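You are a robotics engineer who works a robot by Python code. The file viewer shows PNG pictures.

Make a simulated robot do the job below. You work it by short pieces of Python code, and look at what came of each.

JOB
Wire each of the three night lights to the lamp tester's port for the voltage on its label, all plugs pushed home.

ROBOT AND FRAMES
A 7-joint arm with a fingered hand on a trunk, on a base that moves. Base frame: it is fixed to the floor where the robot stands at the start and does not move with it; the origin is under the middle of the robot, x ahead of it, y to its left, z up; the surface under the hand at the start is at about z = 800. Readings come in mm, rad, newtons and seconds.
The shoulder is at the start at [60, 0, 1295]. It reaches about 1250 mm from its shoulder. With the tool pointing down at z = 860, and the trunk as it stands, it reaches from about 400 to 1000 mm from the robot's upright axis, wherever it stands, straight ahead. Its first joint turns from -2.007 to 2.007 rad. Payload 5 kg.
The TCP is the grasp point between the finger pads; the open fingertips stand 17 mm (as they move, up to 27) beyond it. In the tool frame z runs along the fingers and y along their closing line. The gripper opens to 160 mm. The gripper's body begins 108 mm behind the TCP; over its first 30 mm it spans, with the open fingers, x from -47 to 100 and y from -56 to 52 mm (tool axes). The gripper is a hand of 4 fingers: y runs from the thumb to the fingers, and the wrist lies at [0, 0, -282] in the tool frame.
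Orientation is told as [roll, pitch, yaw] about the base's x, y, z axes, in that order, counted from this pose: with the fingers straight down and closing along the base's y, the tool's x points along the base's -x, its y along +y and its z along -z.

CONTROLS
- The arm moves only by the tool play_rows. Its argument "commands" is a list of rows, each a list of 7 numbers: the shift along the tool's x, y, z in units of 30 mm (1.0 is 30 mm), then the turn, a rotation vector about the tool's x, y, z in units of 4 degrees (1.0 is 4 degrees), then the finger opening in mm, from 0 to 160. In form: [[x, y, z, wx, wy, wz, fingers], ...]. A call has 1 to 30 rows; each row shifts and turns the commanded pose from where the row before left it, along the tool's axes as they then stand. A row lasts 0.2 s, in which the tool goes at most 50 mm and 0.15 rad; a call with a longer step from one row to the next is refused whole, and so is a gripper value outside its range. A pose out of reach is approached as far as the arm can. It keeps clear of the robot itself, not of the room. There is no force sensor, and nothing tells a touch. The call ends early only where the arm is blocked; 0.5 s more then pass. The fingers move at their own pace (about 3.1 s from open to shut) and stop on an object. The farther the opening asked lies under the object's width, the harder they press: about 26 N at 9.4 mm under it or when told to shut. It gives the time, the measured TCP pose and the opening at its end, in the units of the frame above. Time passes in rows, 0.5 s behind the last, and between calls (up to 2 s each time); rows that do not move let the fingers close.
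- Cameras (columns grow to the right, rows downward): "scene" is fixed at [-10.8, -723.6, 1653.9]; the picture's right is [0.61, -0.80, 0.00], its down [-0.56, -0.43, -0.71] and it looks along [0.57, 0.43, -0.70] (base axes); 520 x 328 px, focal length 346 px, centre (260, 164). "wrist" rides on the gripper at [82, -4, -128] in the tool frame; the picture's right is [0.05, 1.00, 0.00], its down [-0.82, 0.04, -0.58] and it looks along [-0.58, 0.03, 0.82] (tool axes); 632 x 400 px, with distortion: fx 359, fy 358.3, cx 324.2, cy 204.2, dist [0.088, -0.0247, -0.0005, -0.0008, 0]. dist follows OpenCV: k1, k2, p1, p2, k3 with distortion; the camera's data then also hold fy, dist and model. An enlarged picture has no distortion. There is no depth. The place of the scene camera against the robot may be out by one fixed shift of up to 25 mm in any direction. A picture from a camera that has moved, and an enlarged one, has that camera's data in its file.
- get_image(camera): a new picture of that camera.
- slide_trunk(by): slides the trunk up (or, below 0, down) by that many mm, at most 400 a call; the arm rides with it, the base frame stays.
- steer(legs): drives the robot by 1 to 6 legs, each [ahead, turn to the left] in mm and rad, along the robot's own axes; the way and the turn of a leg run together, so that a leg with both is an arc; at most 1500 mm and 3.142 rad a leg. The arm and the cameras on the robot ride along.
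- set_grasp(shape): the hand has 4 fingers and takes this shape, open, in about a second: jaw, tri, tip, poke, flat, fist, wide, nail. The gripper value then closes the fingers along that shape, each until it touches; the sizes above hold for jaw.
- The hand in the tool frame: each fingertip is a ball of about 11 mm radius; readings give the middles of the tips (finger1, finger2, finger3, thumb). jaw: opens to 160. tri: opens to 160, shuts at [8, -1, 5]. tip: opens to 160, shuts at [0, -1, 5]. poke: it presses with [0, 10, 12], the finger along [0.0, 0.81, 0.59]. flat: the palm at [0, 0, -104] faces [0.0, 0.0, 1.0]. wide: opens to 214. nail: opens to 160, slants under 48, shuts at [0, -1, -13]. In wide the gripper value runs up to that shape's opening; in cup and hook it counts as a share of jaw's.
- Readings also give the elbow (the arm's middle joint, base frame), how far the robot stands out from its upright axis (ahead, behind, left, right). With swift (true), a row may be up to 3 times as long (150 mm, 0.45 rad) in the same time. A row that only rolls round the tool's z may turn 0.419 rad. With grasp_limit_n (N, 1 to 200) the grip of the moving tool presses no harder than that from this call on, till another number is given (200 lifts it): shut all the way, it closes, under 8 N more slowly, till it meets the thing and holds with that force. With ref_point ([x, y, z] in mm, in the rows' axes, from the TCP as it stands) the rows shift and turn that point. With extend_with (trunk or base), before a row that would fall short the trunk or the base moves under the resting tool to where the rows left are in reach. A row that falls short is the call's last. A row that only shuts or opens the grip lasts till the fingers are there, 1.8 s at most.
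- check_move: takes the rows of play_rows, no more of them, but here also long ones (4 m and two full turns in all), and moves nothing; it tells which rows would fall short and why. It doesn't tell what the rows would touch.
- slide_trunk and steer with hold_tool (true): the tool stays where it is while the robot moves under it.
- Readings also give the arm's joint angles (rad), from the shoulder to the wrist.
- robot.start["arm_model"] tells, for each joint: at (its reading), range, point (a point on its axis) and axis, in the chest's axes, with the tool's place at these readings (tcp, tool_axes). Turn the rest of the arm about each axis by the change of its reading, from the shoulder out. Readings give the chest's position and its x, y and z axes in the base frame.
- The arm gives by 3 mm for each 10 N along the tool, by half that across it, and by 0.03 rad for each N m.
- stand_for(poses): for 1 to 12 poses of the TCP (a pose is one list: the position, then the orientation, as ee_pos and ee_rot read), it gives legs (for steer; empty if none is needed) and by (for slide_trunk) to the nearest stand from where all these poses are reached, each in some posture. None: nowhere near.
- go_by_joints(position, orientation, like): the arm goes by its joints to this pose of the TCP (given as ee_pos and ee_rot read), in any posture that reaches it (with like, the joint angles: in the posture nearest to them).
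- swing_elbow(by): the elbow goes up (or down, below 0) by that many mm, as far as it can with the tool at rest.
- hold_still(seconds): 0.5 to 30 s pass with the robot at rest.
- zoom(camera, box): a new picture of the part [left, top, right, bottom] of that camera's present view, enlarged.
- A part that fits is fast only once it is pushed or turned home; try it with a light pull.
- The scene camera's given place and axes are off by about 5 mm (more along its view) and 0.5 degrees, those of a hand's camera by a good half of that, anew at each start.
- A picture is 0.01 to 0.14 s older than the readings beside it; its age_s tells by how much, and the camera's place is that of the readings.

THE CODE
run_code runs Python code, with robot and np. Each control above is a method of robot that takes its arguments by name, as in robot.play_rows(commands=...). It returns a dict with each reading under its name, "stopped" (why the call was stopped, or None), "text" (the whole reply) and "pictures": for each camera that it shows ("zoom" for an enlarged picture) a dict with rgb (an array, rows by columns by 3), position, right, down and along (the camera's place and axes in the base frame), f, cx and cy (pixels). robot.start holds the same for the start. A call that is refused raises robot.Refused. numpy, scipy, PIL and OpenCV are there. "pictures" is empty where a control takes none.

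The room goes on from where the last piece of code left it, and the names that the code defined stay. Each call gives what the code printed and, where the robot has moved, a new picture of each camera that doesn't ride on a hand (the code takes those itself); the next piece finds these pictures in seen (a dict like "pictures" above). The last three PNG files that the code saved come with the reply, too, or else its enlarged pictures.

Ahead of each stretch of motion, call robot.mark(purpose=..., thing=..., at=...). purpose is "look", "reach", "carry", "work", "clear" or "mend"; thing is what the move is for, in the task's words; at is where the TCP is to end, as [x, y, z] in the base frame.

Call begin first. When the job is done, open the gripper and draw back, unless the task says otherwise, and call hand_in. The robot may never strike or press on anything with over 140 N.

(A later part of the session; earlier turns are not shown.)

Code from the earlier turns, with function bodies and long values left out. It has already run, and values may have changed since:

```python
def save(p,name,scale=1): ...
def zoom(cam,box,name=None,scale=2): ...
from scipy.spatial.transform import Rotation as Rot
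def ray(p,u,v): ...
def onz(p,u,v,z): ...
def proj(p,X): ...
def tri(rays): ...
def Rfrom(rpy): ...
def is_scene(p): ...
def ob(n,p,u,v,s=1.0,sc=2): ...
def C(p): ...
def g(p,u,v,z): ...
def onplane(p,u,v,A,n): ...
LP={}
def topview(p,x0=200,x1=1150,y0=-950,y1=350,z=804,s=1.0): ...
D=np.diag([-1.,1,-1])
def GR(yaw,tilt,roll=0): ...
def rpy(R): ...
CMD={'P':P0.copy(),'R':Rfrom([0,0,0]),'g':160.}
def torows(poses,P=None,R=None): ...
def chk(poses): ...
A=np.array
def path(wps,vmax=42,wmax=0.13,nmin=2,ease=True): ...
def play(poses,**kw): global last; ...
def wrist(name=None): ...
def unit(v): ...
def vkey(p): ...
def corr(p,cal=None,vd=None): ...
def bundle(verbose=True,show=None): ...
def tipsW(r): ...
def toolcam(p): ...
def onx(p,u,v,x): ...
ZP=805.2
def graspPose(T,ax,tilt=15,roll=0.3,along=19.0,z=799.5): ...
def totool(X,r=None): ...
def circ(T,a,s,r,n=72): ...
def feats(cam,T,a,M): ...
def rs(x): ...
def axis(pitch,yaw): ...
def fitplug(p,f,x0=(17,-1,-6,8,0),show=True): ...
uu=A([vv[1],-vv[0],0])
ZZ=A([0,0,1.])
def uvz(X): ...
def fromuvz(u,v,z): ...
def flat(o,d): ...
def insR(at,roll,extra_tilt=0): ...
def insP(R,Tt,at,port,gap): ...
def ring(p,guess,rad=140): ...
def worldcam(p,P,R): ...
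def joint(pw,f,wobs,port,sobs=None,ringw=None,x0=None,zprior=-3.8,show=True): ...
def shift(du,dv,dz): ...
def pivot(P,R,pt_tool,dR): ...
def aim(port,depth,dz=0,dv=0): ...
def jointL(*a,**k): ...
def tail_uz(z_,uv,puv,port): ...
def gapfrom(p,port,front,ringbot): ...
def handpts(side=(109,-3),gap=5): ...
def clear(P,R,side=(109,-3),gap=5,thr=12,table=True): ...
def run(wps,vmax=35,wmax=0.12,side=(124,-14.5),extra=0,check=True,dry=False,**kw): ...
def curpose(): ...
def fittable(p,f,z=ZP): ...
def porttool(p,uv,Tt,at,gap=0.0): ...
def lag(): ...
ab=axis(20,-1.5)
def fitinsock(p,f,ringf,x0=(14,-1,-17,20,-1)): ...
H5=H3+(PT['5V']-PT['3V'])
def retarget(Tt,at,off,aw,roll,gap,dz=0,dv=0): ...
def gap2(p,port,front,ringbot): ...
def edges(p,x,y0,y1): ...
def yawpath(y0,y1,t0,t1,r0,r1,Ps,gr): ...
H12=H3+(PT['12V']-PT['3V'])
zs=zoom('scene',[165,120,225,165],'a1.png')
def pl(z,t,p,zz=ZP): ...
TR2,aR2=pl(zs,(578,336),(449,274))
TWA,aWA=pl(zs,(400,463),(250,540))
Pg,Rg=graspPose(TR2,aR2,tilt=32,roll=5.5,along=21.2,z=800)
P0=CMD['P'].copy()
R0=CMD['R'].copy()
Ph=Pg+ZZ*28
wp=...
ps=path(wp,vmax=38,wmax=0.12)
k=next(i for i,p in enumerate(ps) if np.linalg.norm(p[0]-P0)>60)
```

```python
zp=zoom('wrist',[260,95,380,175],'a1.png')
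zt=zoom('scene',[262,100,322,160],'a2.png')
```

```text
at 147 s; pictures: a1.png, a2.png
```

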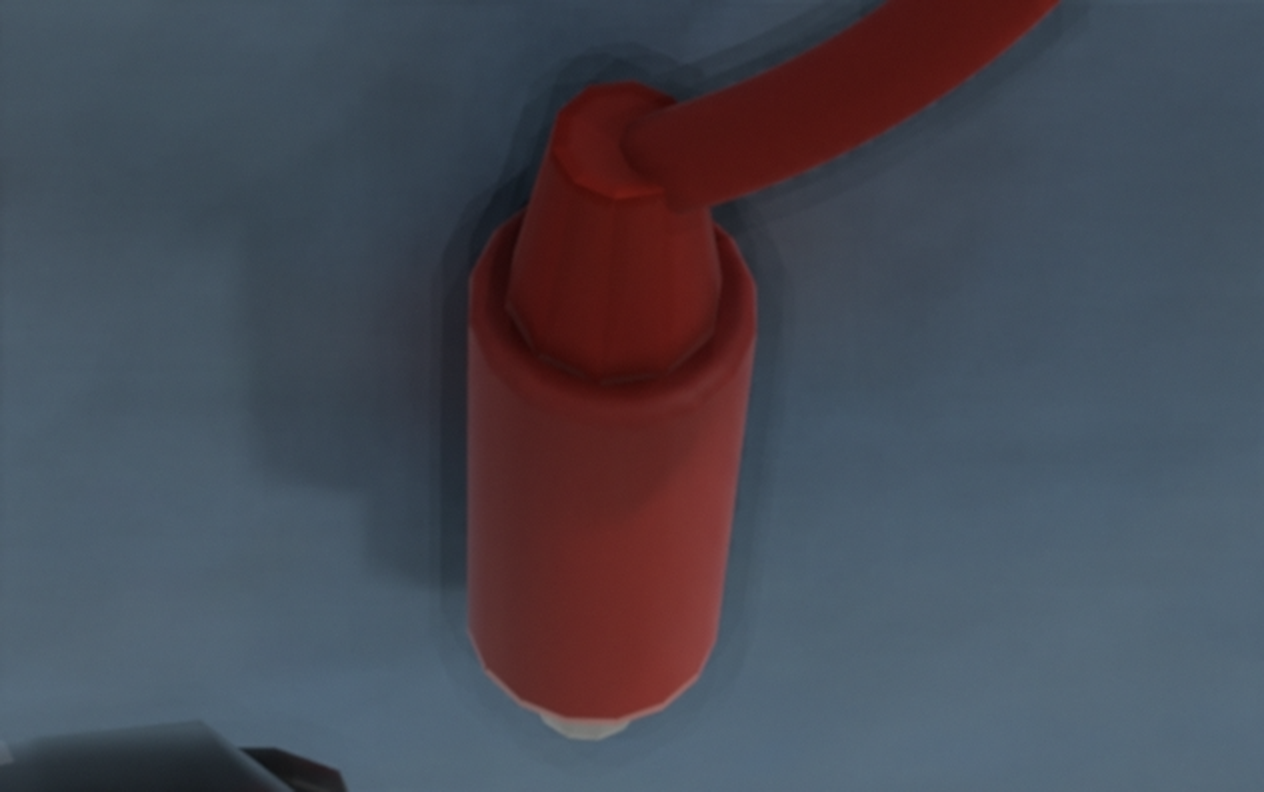

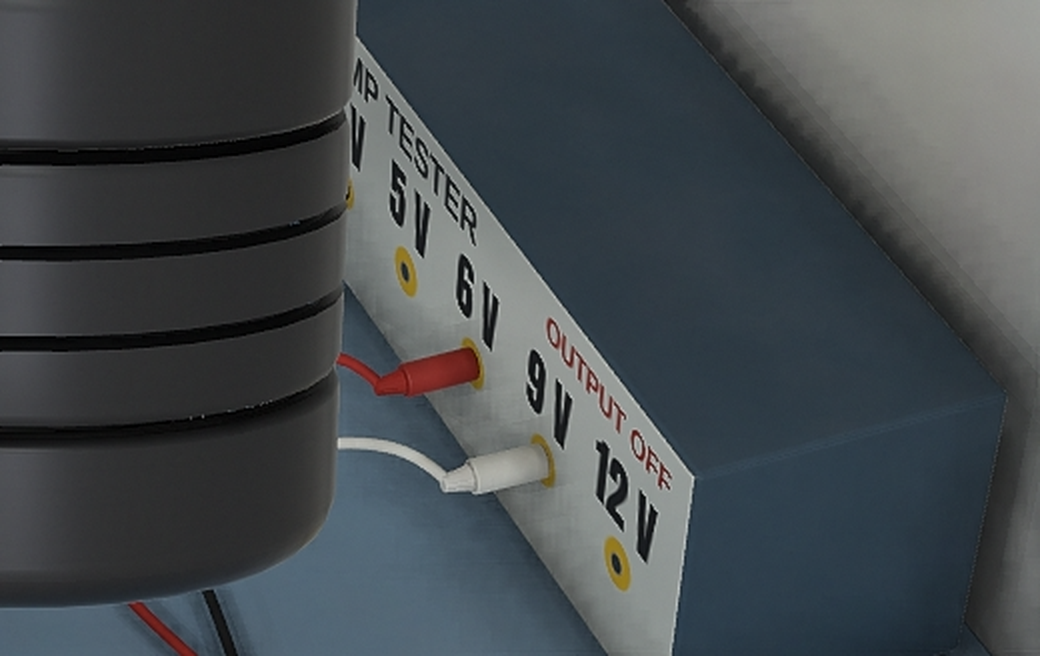

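```python
T,ax=fittable(zp,dict(tu=620,tv=140,cone=382,rl=469,rr=757,front=720,tip=740,pu=586))
Pg,Rg=graspPose(T,ax,tilt=32,roll=5.5,along=21.2,z=800)
print(Pg,Pg-CMD['P'])
```

```text
tail [643.73  65.26] yaw 93.1 res [ 1.6 -0.6  0.9 -0.8 -1.5 -2.6  2.4  0.6]
[642.3   86.42 800.03] [  1.6   -2.08 -28.  ]
at 147 s; pictures: none, as the robot has not moved
```

```python
robot.mark(purpose='reach',thing='free red plug',at=list(map(float,Pg)))
ps=[(Pg+ZZ*h+(CMD['P']-Pg-ZZ*28)*f_,Rg,15) for h,f_ in [(22,0.4),(14,0),(7,0),(2.5,0),(0,0)]]+[(Pg,Rg,0)]*4
play(ps,grasp_limit_n=6)
zp=zoom('wrist',[270,130,380,260],'a1.png')
```

```text
t 149.8 pos [643.8  86.3 802.7] err [ 1.5  -0.12  2.67] rot err deg [ 0.2   0.53 -0.05] grip 5.4
tips [[29.9, 119.2, -10.4], [-0.8, 10.7, -11.1], [-29.7, 102.8, 0.5], [-0.1, -17.0, -15.2]] q [0.909, 1.627, 1.103, 1.791, -1.154, 0.826, -2.571] elbow [397.7, -367.5, 1242.7] chest [0.2, 0.2, 1291.2]
at 150 s; pictures: scene, a1.png
```

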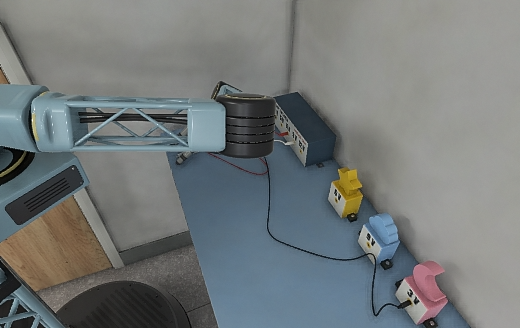

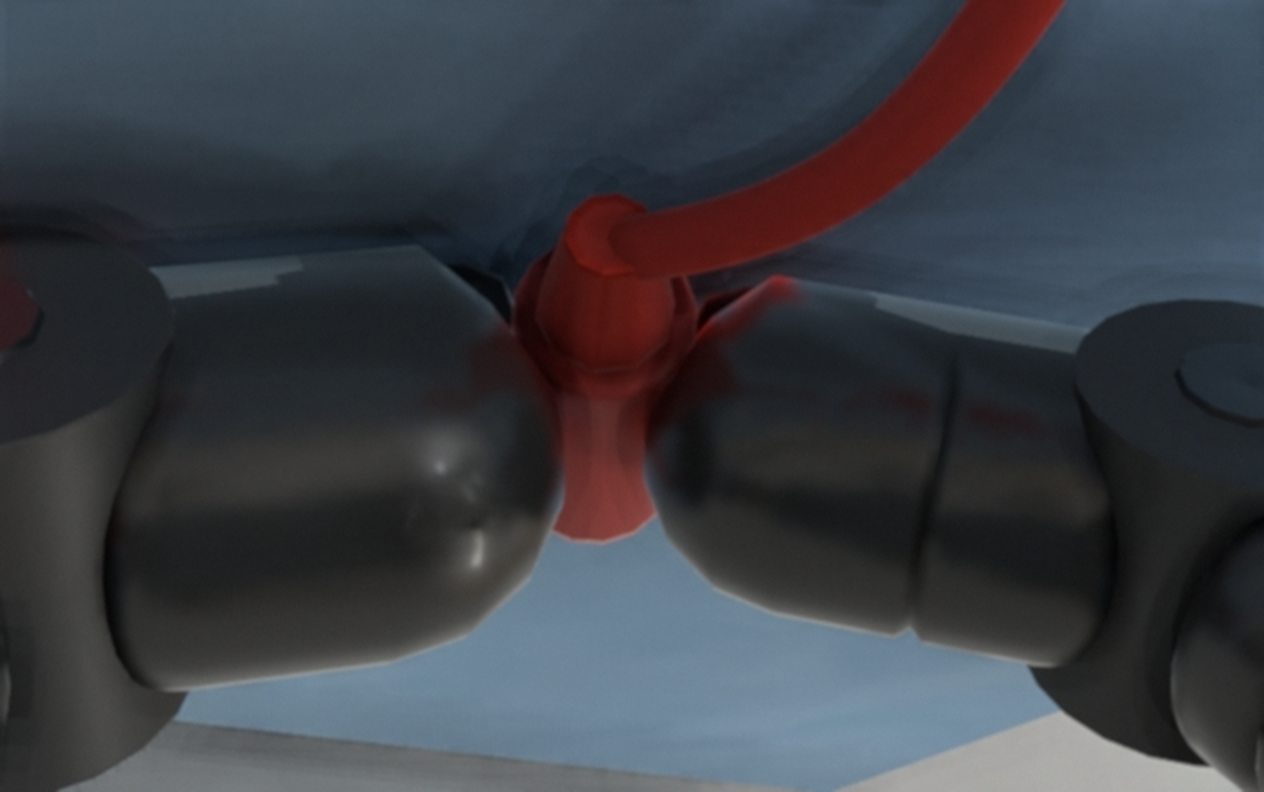

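```python
robot.mark(purpose='carry',thing='red plug to the yellow star light (6 V)',at=list(map(float,LP['yellow']-uu*20)))
play([(Pg+ZZ*h,Rg,0) for h in (4,10,18,26,34)])
zp=zoom('wrist',[270,130,380,260],'a1.png')
zs=zoom('scene',[200,120,400,260],'a2.png')
```

```text
t 151.3 pos [643.1  85.9 835. ] err [ 0.8  -0.52  0.97] rot err deg [ 0.25  0.04 -0.07] grip 3.6
tips [[31.1, 107.7, -2.1], [0.0, 11.0, -11.7], [-30.3, 107.6, -3.0], [-0.3, -15.8, -14.7]] q [0.927, 1.595, 1.134, 1.829, -1.143, 0.838, -2.552] elbow [391.0, -374.0, 1262.9] chest [-0.8, -0.6, 1294.3]
at 151 s; pictures: scene, a1.png, a2.png
```

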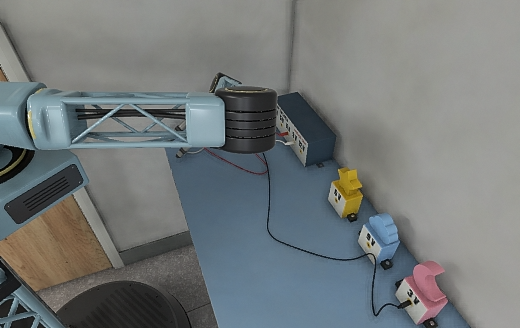

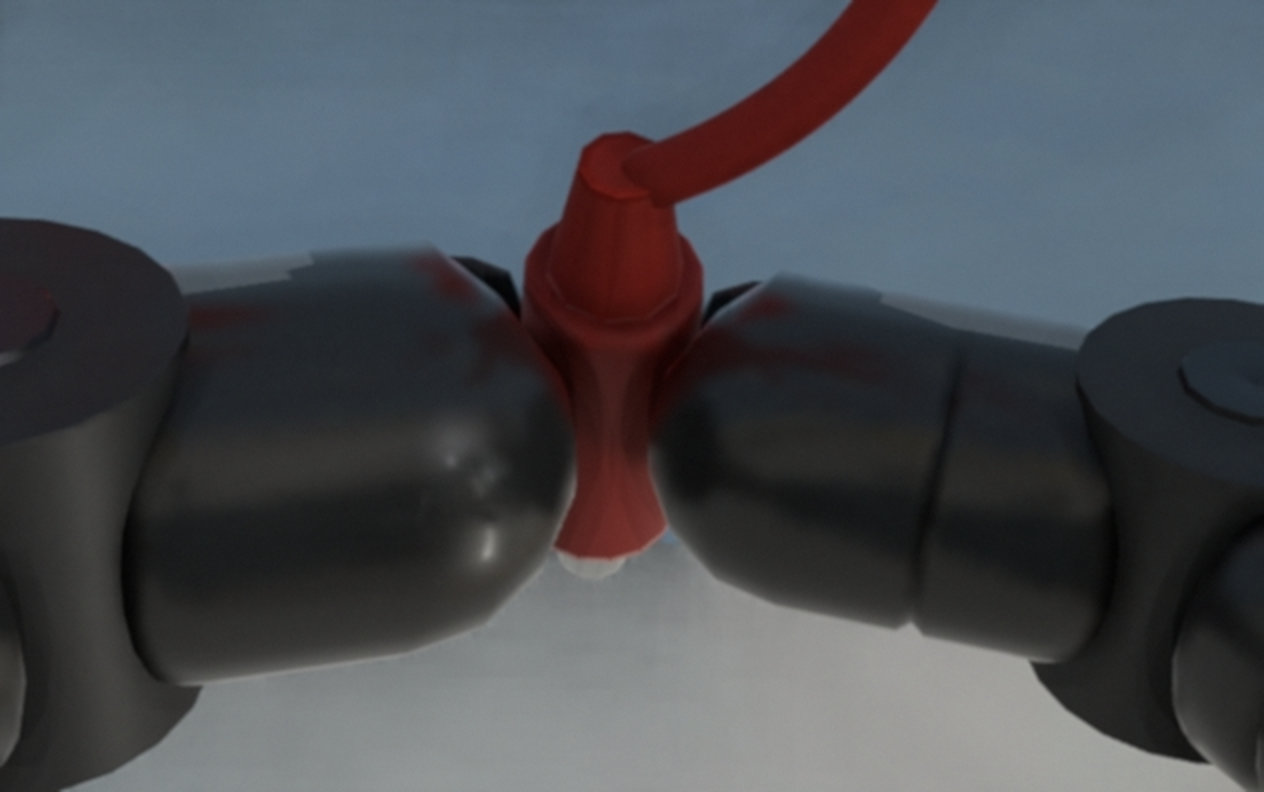

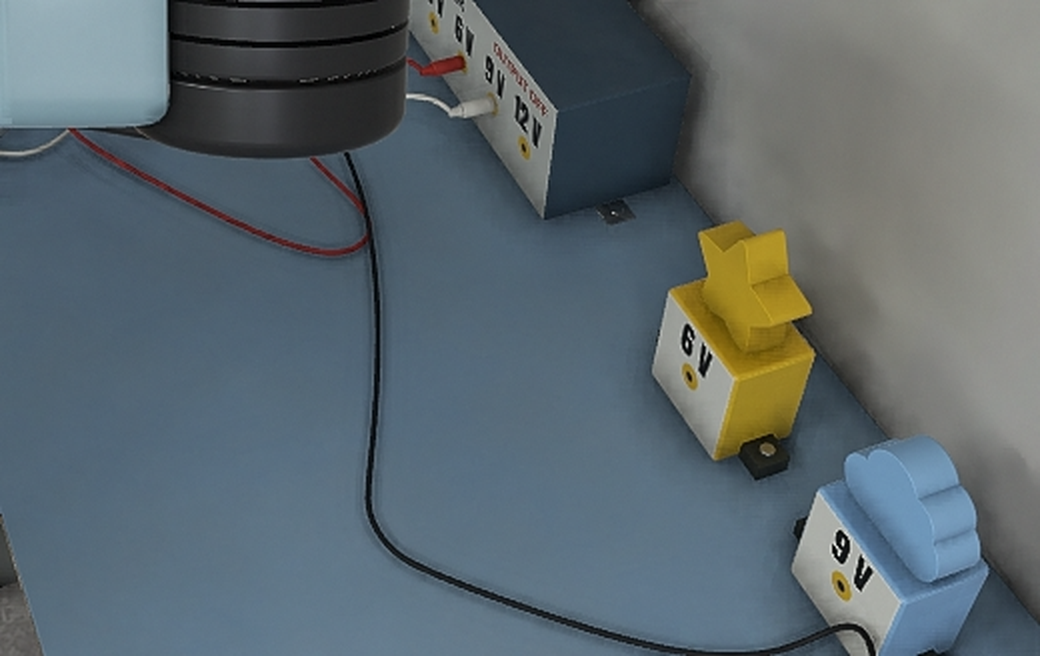

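```python
Tt,at=fitplug(zp,dict(tu=620,tv=165,cone=322,rl=524,rr=704,front=559,tip=579,pu=592),x0=(17,-1,-10,20,0))
zy=zoom('scene',[320,172,370,222],'a1.png')
zb=zoom('scene',[350,215,400,265],'a2.png')
```

```text
tail [19.77 -1.88 -9.7 ] pitch 20.4 yaw 0.2 tip [-23.02  -1.69   6.24] res [ 1.1 -0.2  0.6 -2.7  1.3 -1.2  1.   0.4  2. ] sd [0.59 0.09 1.05 0.43 0.25]
at 151 s; pictures: a1.png, a2.png
```

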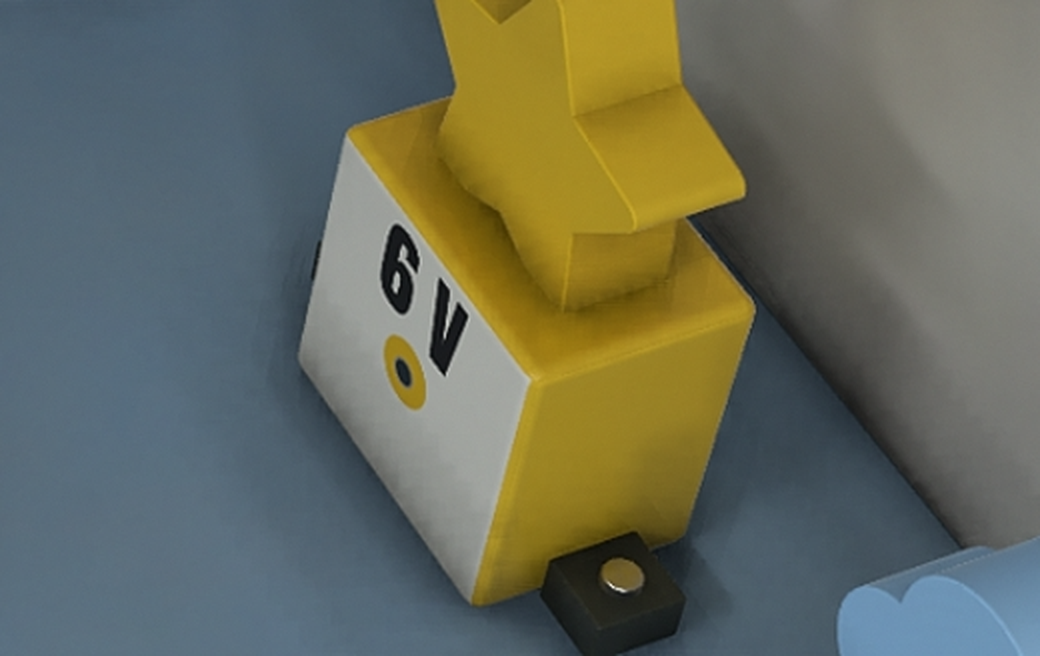

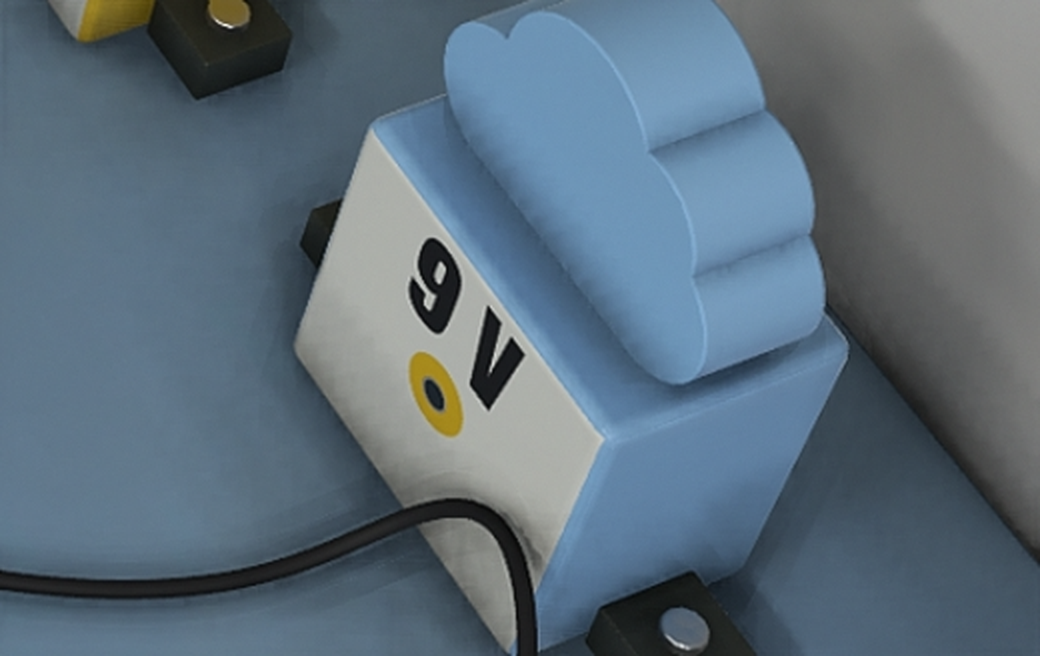

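```python
print('H12 scene',uvz(g(zt,617,563,842.2)),'cmd',uvz(H12)); print('H5 scene',uvz(g(zt,405,271,842.2)),'cmd',uvz(H5))
Ys=g(zy,403,372,842.3); Bs=g(zb,435,394,842.3); print('yellow',uvz(Ys),'blue',uvz(Bs))
print('y corners',uvz(g(zy,298,357,799.3)),uvz(g(zy,473,603,799.3)))
print('b corners',uvz(g(zb,294,347,799.3)),uvz(g(zb,510,652,799.3)))
for pt in [(374,300),(370,500),(385,545),(500,600),(680,652),(360,215),(330,252)]: print(pt,uvz(g(zs,*pt,802)))
```

```text
H12 scene [829.21 169.07 842.2 ] cmd [830.7  167.64 842.24]
H5 scene [829.07 333.9  842.2 ] cmd [830.77 332.88 842.17]
yellow [828.6  -70.76 842.3 ] blue [ 828.83 -240.8   842.3 ]
y corners [832.04 -28.07 799.3 ] [ 832.4  -108.79  799.3 ]
b corners [ 831.86 -199.17  799.3 ] [ 832.08 -279.27  799.3 ]
(374, 300) [679.55 101.39 802.  ]
(370, 500) [609.96 -57.37 802.  ]
(385, 545) [605.52 -92.14 802.  ]
(500, 600) [ 654.67 -154.09  802.  ]
(680, 652) [ 737.72 -225.08  802.  ]
(360, 215) [703.5  185.46 802.  ]
(330, 252) [668.09 157.57 802.  ]
at 151 s; pictures: none, as the robot has not moved
```

```python
HY=fromuvz(828.5,-71.6,842.3)
at0=axis(19,0.2); Tt0=Tt+A([0,0.3,0.4])
Ri=insR(at0,19); Pi=insP(Ri,Tt0,at0,HY,18)
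print(uvz(Pi),Rot.from_matrix(Ri@D.T).as_euler('ZXY',degrees=True))
wp=[(fromuvz(520,370,868),GR(82,30,6),0),(fromuvz(565,240,885),GR(48,27,9),0),(fromuvz(635,80,885),GR(8,23,13),0),(fromuvz(720,-50,865),GR(-24,20,17.5),0),(Pi-uu*22+ZZ*3,Ri,0),(Pi,Ri,0)]
run(wp,vmax=30,side=(100,2),dry=True)
print(clear(Pi+uu*30,Ri,side=(96,4),thr=20))
```

```text
[786.57 -69.41 840.56] [-31.31  19.   -18.93]
21 rows; near: {}
every row is in reach
fingertips at the last pose, as now bent (base frame): [[668.0, -361.0, 868.0], [640.0, -457.0, 853.0], [713.0, -396.0, 887.0], [625.0, -479.0, 847.0]]
[('palm', 'yellow_orn', 18.4), ('f3', 'yellow_orn', 8.4), ('f2', 'yellow', 7.3), ('th', 'yellow', 5.8)]
at 151 s; pictures: scene
```

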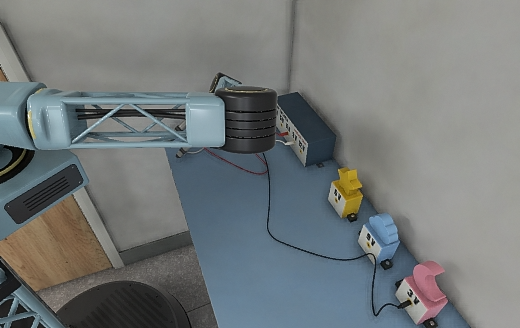

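```python
for rl in (0,5,10,15,19,25):
    R_=insR(at0,rl); P_=insP(R_,Tt0,at0,HY,-12)
    print(rl,clear(P_,R_,side=(95,5),thr=22))
```

```text
0 [('palm', 'yellow_orn', 18.4), ('f1', 'table', 14.6), ('f3', 'yellow_orn', 19.6), ('f2', 'yellow', 7.3), ('th', 'yellow', 5.8)]
5 [('palm', 'yellow_orn', 18.4), ('f3', 'yellow', 20.7), ('f3', 'yellow_orn', 16.1), ('f2', 'yellow', 7.3), ('th', 'yellow', 5.8)]
10 [('palm', 'yellow_orn', 18.4), ('f3', 'yellow', 19.9), ('f3', 'yellow_orn', 13.0), ('f2', 'yellow', 7.3), ('th', 'yellow', 5.8)]
15 [('palm', 'yellow_orn', 18.4), ('f3', 'yellow', 19.4), ('f3', 'yellow_orn', 10.4), ('f2', 'yellow', 7.3), ('th', 'yellow', 5.8)]
19 [('palm', 'yellow_orn', 18.4), ('f3', 'yellow', 19.4), ('f3', 'yellow_orn', 8.1), ('f2', 'yellow', 7.3), ('th', 'yellow', 5.8)]
25 [('palm', 'yellow_orn', 18.4), ('f3', 'yellow', 19.9), ('f3', 'yellow_orn', 5.2), ('f2', 'yellow', 7.3), ('th', 'yellow', 5.8)]
at 151 s; pictures: none, as the robot has not moved
```

```python
Ri=insR(at0,6); Pi=insP(Ri,Tt0,at0,HY,18)
wp=[(fromuvz(520,370,868),GR(82,30,5.5),0),(fromuvz(565,240,885),GR(48,27,5.5),0),(fromuvz(635,80,885),GR(8,23,6),0),(fromuvz(720,-50,865),GR(-24,20,6),0),(Pi-uu*22+ZZ*3,Ri,0),(Pi,Ri,0)]
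ps=path(wp,vmax=30,wmax=0.12)
t=robot.check_move(commands=torows(ps+[(Pi+uu*32,Ri,0)]))['text']; print(t)
if 'every row is in reach' in t:
    robot.mark(purpose='carry',thing='red plug to the yellow star light (6 V)',at=list(map(float,Pi)))
    run(wp,vmax=30,side=(100,2),extra=1,grasp_limit_n=16); lag()
    zp=zoom('wrist',[270,130,380,260],'a1.png')
    w=wrist('a2.png')
    zs=zoom('scene',[315,175,365,225],'a3.png')
```

```text
every row is in reach
fingertips at the last pose, as now bent (base frame): [[697.0, -374.0, 843.0], [668.0, -471.0, 851.0], [744.0, -406.0, 863.0], [653.0, -494.0, 851.0]]
21 rows; near: {}
t 155.9 pos [ 638.7 -466.3  836.6] err [ 1.24 -0.24 -3.51] rot err deg [0.05 0.54 0.27] grip 1.3
tips [[29.9, 93.6, 5.6], [-0.6, 10.4, -9.8], [-29.6, 93.5, 5.1], [-0.3, -15.8, -14.7]] q [1.33, 1.26, 0.819, 1.744, -1.595, 0.511, -0.599] elbow [206.2, -462.1, 1413.0] chest [-0.7, 0.5, 1290.7]
lag uvz [ 1.19  0.43 -3.51] rot uvz [-0.24  0.49  0.27]
at 156 s; pictures: scene, a1.png, a2.png, a3.png
```

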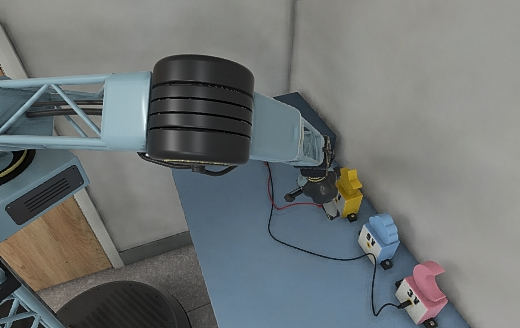

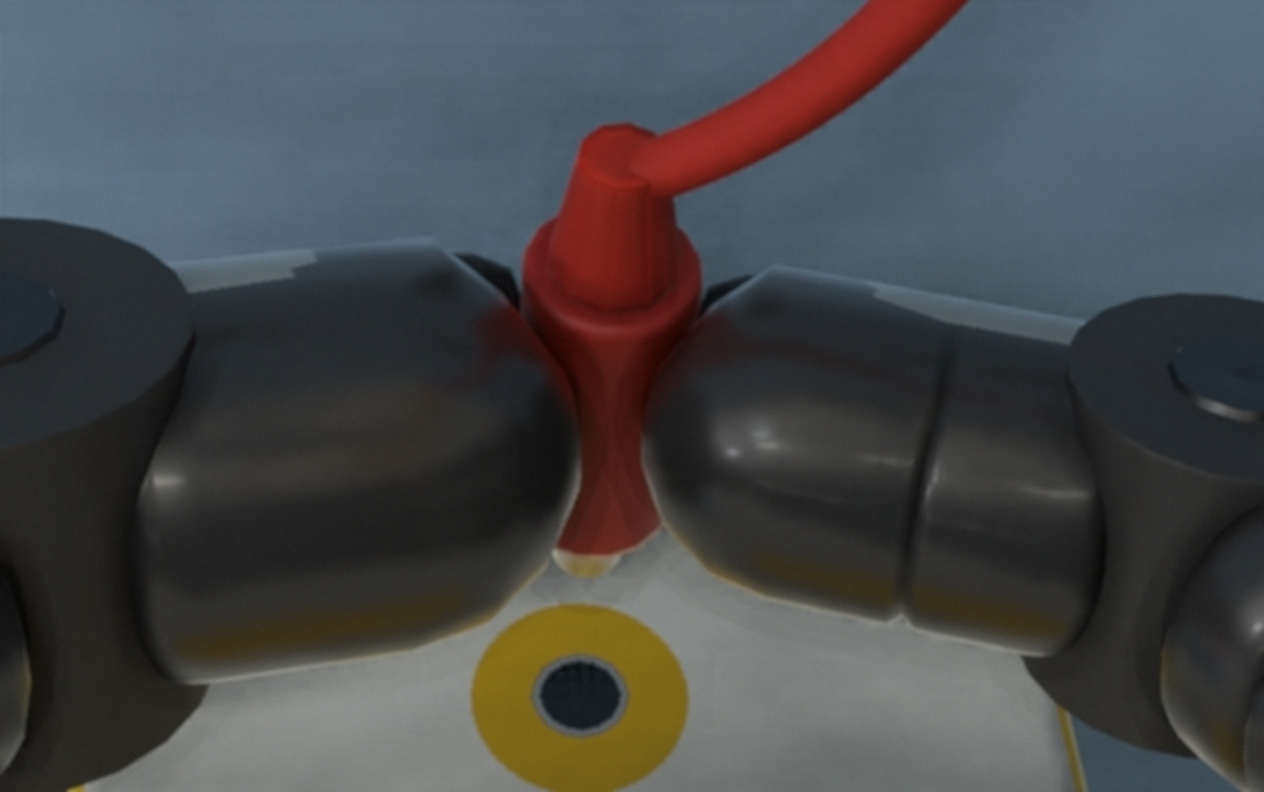

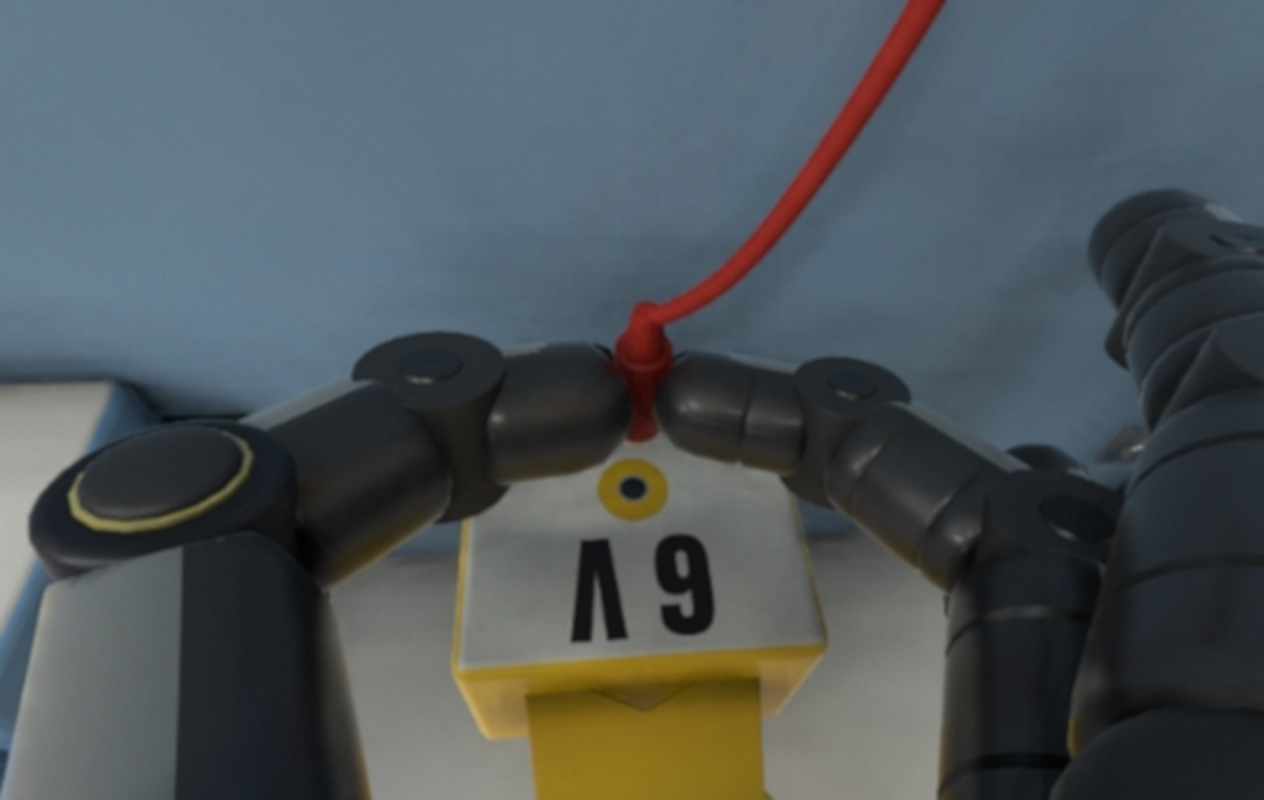

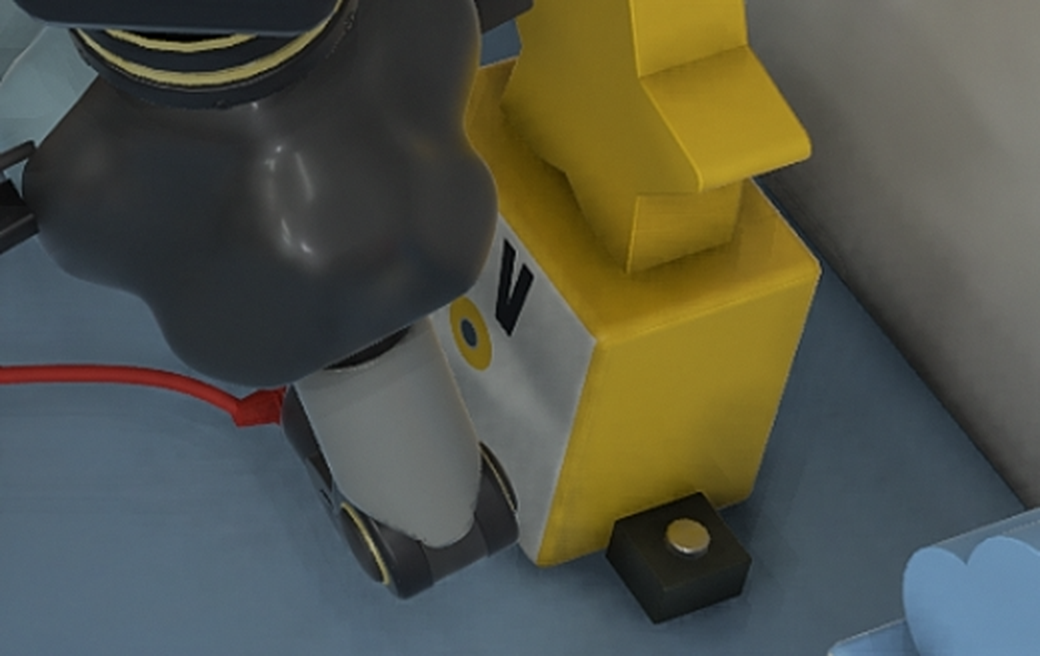

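```python
zr=zoom('wrist',[295,210,345,270],'a1.png')
print(ring(zp,(580,695),130)); print(ring(zr,(600,520),330))
f=dict(tu=619,tv=155,cone=311,rl=523,rr=702,front=555,tip=577,pu=586)
Tt,at,off,aw=joint(zp,f,[(zp,HY,(580,695))],HY,sobs=[(zs,0,(238,412),(470,333))],ringw=(zp,217,17.87),x0=(18,-1.5,-9,20,0),zprior=-2)
Tt,at,off,aw=joint(zp,f,[(zp,HY,(580,695))],HY,ringw=(zp,217,17.87),x0=(18,-1.5,-9,20,0),zprior=-2)
```

```text
[(579.6, 699.3, 187.7, 214.6), (580.3, 695.9, 84.8, 98.3)]
[(584.6, 459.3, 411.3, 468.2), (586.0, 451.6, 181.3, 210.5)]
dpose [1.5  0.43 0.15] [ 0.05  0.07 -0.07] tail [19.32 -1.87 -7.57] pitch 19.1 yaw -0.3
res [ 0.9 -0.   0.6 -1.1  0.1 -0.8  0.6  0.2  0.7 -0.3 -0.3 -0.3 -0.5  1.5  1.3 -0.3  0.1  0.2  0.4 -0.4]
tip-port (u,v,z) [-14.91   0.15  -3.4 ] axis dev deg (v,z) [-0.41 -0.55]
dpose [1.03 0.31 0.28] [-0. -0.  0.] tail [19.39 -1.89 -7.65] pitch 19.1 yaw -0.3
res [ 0.8 -0.3  0.5 -1.2  0.1 -0.8  0.6  0.3  0.7  0.   0.1 -0.7  0.9 -0.2  0.2 -0.  -0.   0. ]
tip-port (u,v,z) [-15.48   0.06  -3.16] axis dev deg (v,z) [-0.3  -0.45]
at 156 s; pictures: a1.png
```

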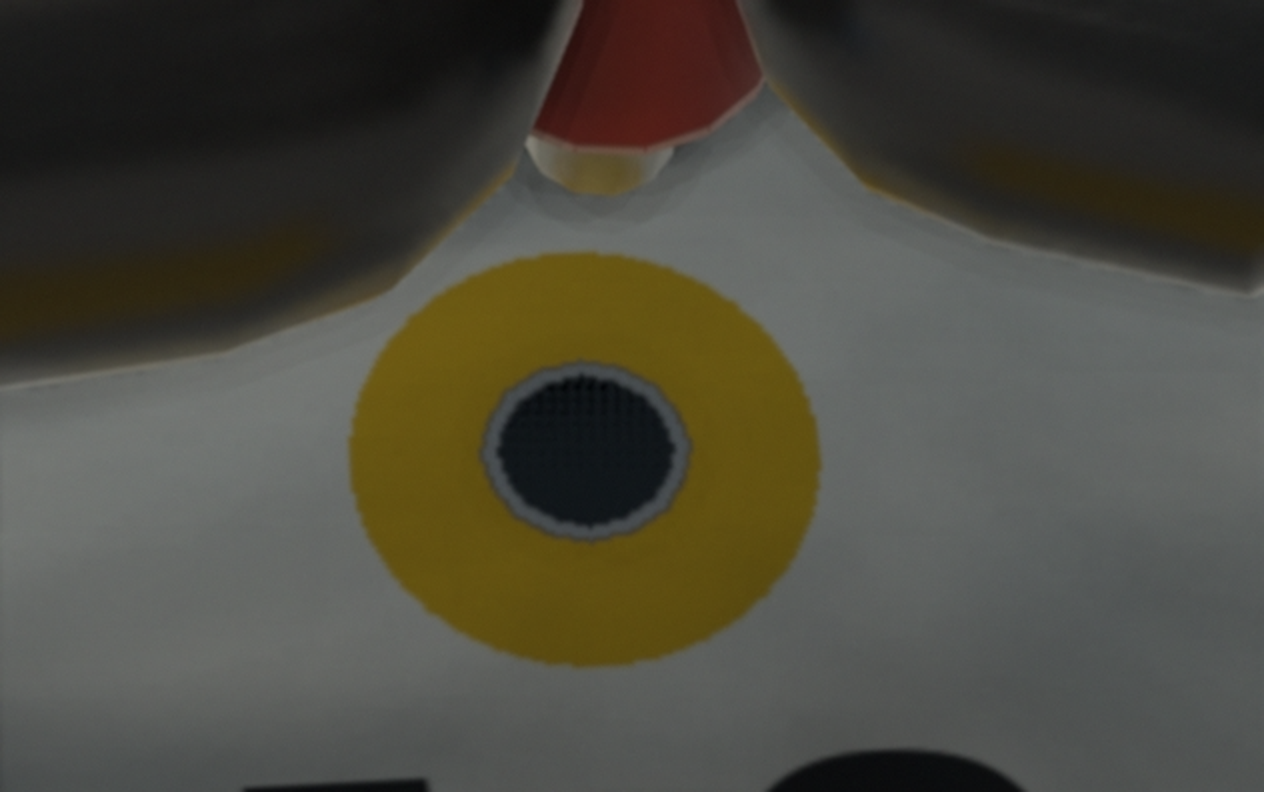

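```python
off=A([-15.1,0.1,-3.3])
Pn,Rn=retarget(Tt,at,off,aw,None,3.0)
print(uvz(Pn-CMD['P']))
robot.mark(purpose='carry',thing='red plug to the yellow star light (6 V)',at=list(map(float,Pn)))
play([(Pn-uu*8-ZZ*0.8,Rn,0),(Pn-uu*3,Rn,0),(Pn,Rn,0)]); lag()
zp=zoom('wrist',[270,130,380,260],'a1.png')
zr=zoom('wrist',[295,200,345,260],'a2.png')
zs=zoom('scene',[315,185,350,215],'a3.png')
```

```text
[12.09 -0.23  3.11]
t 156.9 pos [ 649.  -471.   840.9] err [ 1.3   1.5  -2.32] rot err deg [0.04 0.05 0.11] grip 1.4
tips [[29.9, 93.6, 5.6], [-0.6, 10.4, -9.8], [-30.7, 94.5, 4.7], [-0.3, -15.8, -14.7]] q [1.326, 1.264, 0.822, 1.723, -1.58, 0.506, -0.62] elbow [207.2, -460.2, 1414.4] chest [-0.5, 0.4, 1290.7]
lag uvz [ 0.34  1.96 -2.32] rot uvz [0.   0.06 0.11]
at 157 s; pictures: scene, a1.png, a2.png, a3.png
```

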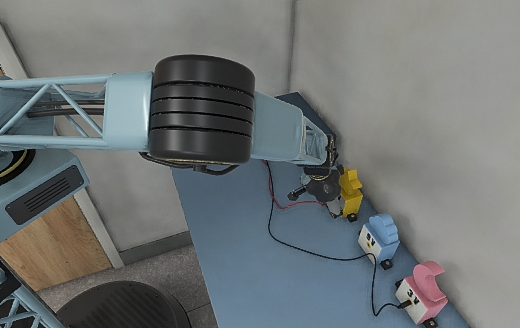

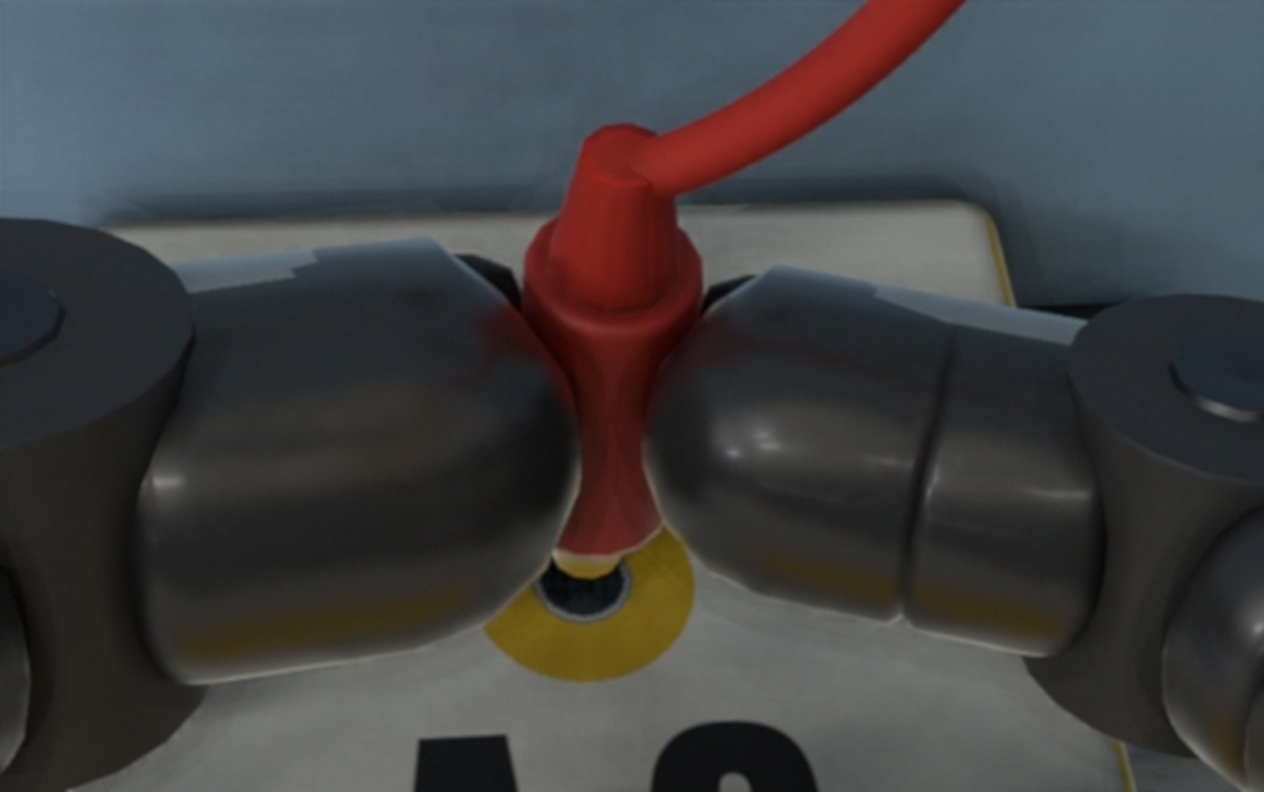

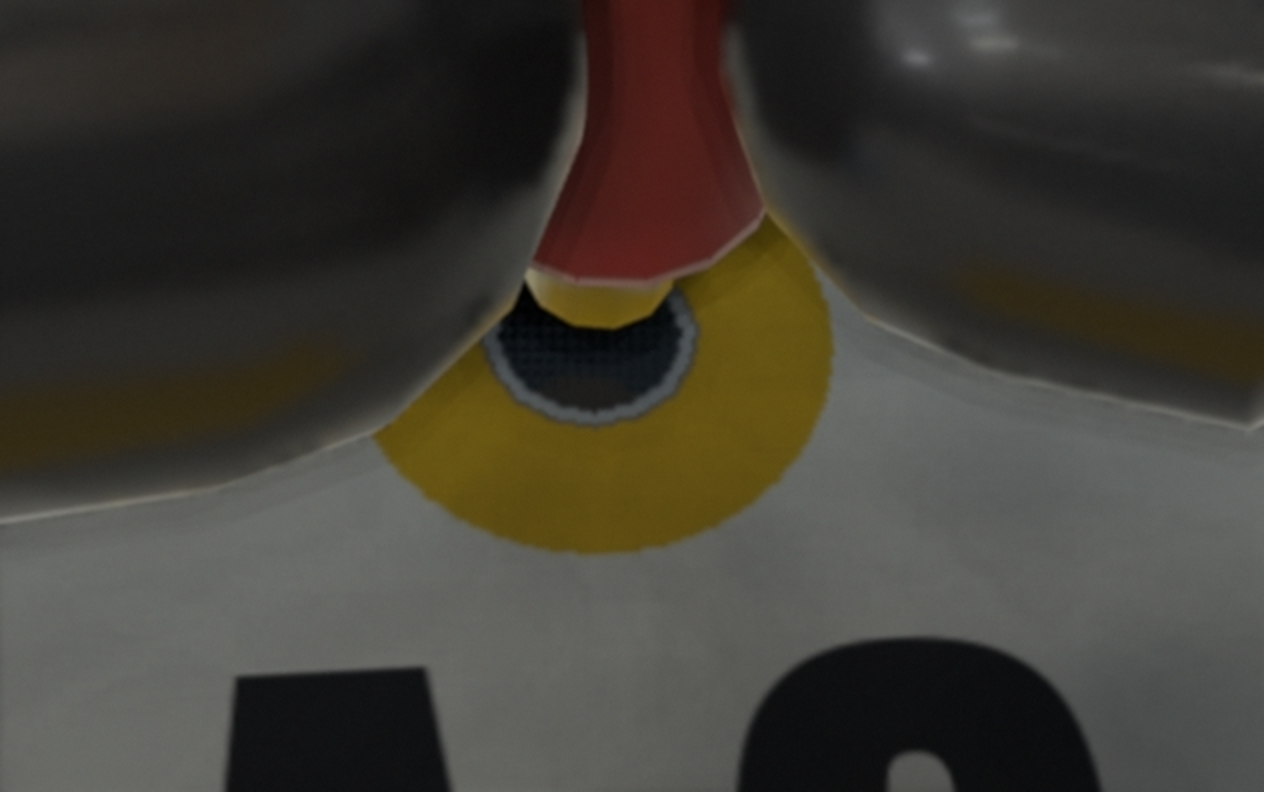

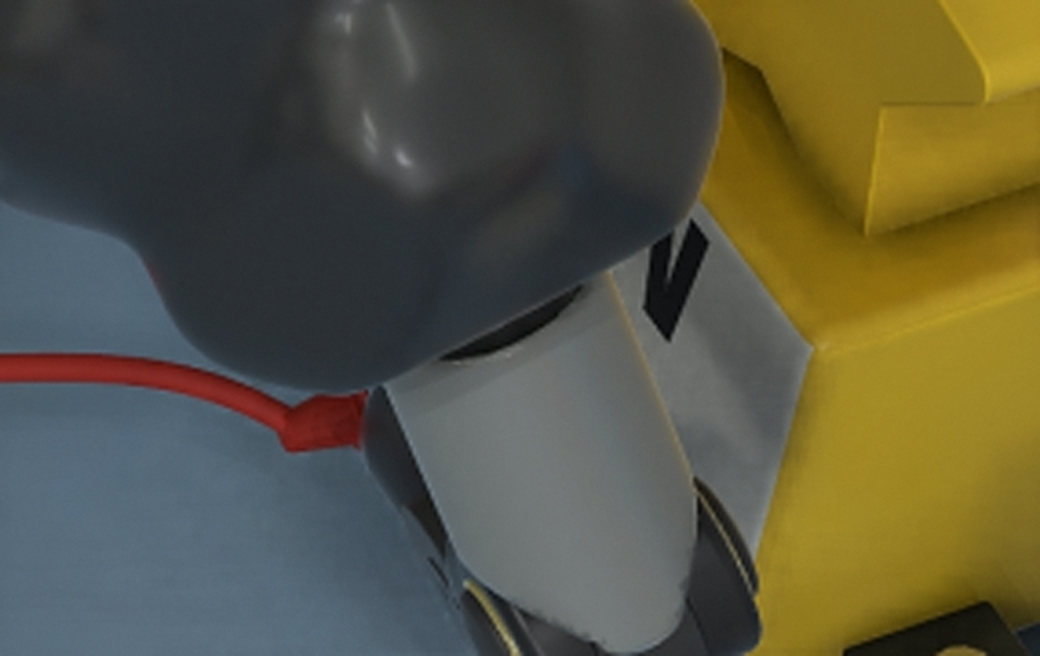

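```python
for gp in (2,3,4): porttool(zr,(590,335),Tt,at,gp)
ph=proj(C(zs),g(zy,403,372,842.3))*2; print(ph)
f=dict(tu=619,tv=155,cone=311,rl=524,rr=703,front=555,tip=577,pu=587)
r_=joint(zp,f,[(zr,HY,(590,335))],HY,sobs=[(zs,0,(287,429),tuple(ph))],ringw=(zr,486,17.87),x0=(18,-1.5,-9,20,0),zprior=-2)
```

```text
hole (tool) [-25.85  -2.29   7.36] tip-hole uvz [-2.    0.21 -0.57] ring width px 492.8 hole world [825.66 -71.45 843.45] axis dev [-0.12  0.3 ]
hole (tool) [-26.58  -2.26   8.28] tip-hole uvz [-3.    0.12  0.05] ring width px 489.5 hole world [826.66 -71.36 842.83] axis dev [-0.12  0.3 ]
hole (tool) [-27.32  -2.24   9.2 ] tip-hole uvz [-4.    0.03  0.67] ring width px 486.1 hole world [827.66 -71.27 842.21] axis dev [-0.12  0.3 ]
[598.73 335.55]
dpose [ 0.98 -0.16  0.23] [ 0.08  0.14 -0.14] tail [19.26 -1.82 -7.5 ] pitch 19.1 yaw -0.3
res [ 1.3  0.2  0.8 -1.1  0.  -0.8  0.6  0.3  0.8 -0.6 -0.8  0.3 -0.6  1.9  0.6 -0.5  0.2  0.4  0.7 -0.7]
tip-port (u,v,z) [-3.68  0.23  0.61] axis dev deg (v,z) [-0.23  0.1 ]
at 157 s; pictures: none, as the robot has not moved
```

```python
R_=CMD['R']
robot.mark(purpose='work',thing='push red plug into the yellow star light',at=list(map(float,shift(17,0,0.3))))
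play([(shift(d,-0.1,0),R_,0) for d in (2,4,6,8,10)],grasp_limit_n=24); lag()
zp=zoom('wrist',[270,130,380,260],'a1.png')
zr=zoom('wrist',[295,195,350,240],'a2.png')
```

```text
t 158.3 pos [ 656.1 -475.7  841.3] err [-0.11  2.05 -1.92] rot err deg [ 0.16  0.04 -0.08] grip 1.1
tips [[30.4, 95.7, 6.4], [-0.6, 10.4, -9.8], [-30.7, 94.5, 4.7], [0.4, -14.4, -14.3]] q [1.318, 1.272, 0.827, 1.696, -1.55, 0.513, -0.651] elbow [213.6, -461.6, 1407.8] chest [-1.0, 0.7, 1290.7]
lag uvz [-1.15  1.7  -1.92] rot uvz [ 0.11  0.12 -0.08]
at 158 s; pictures: scene, a1.png, a2.png
```

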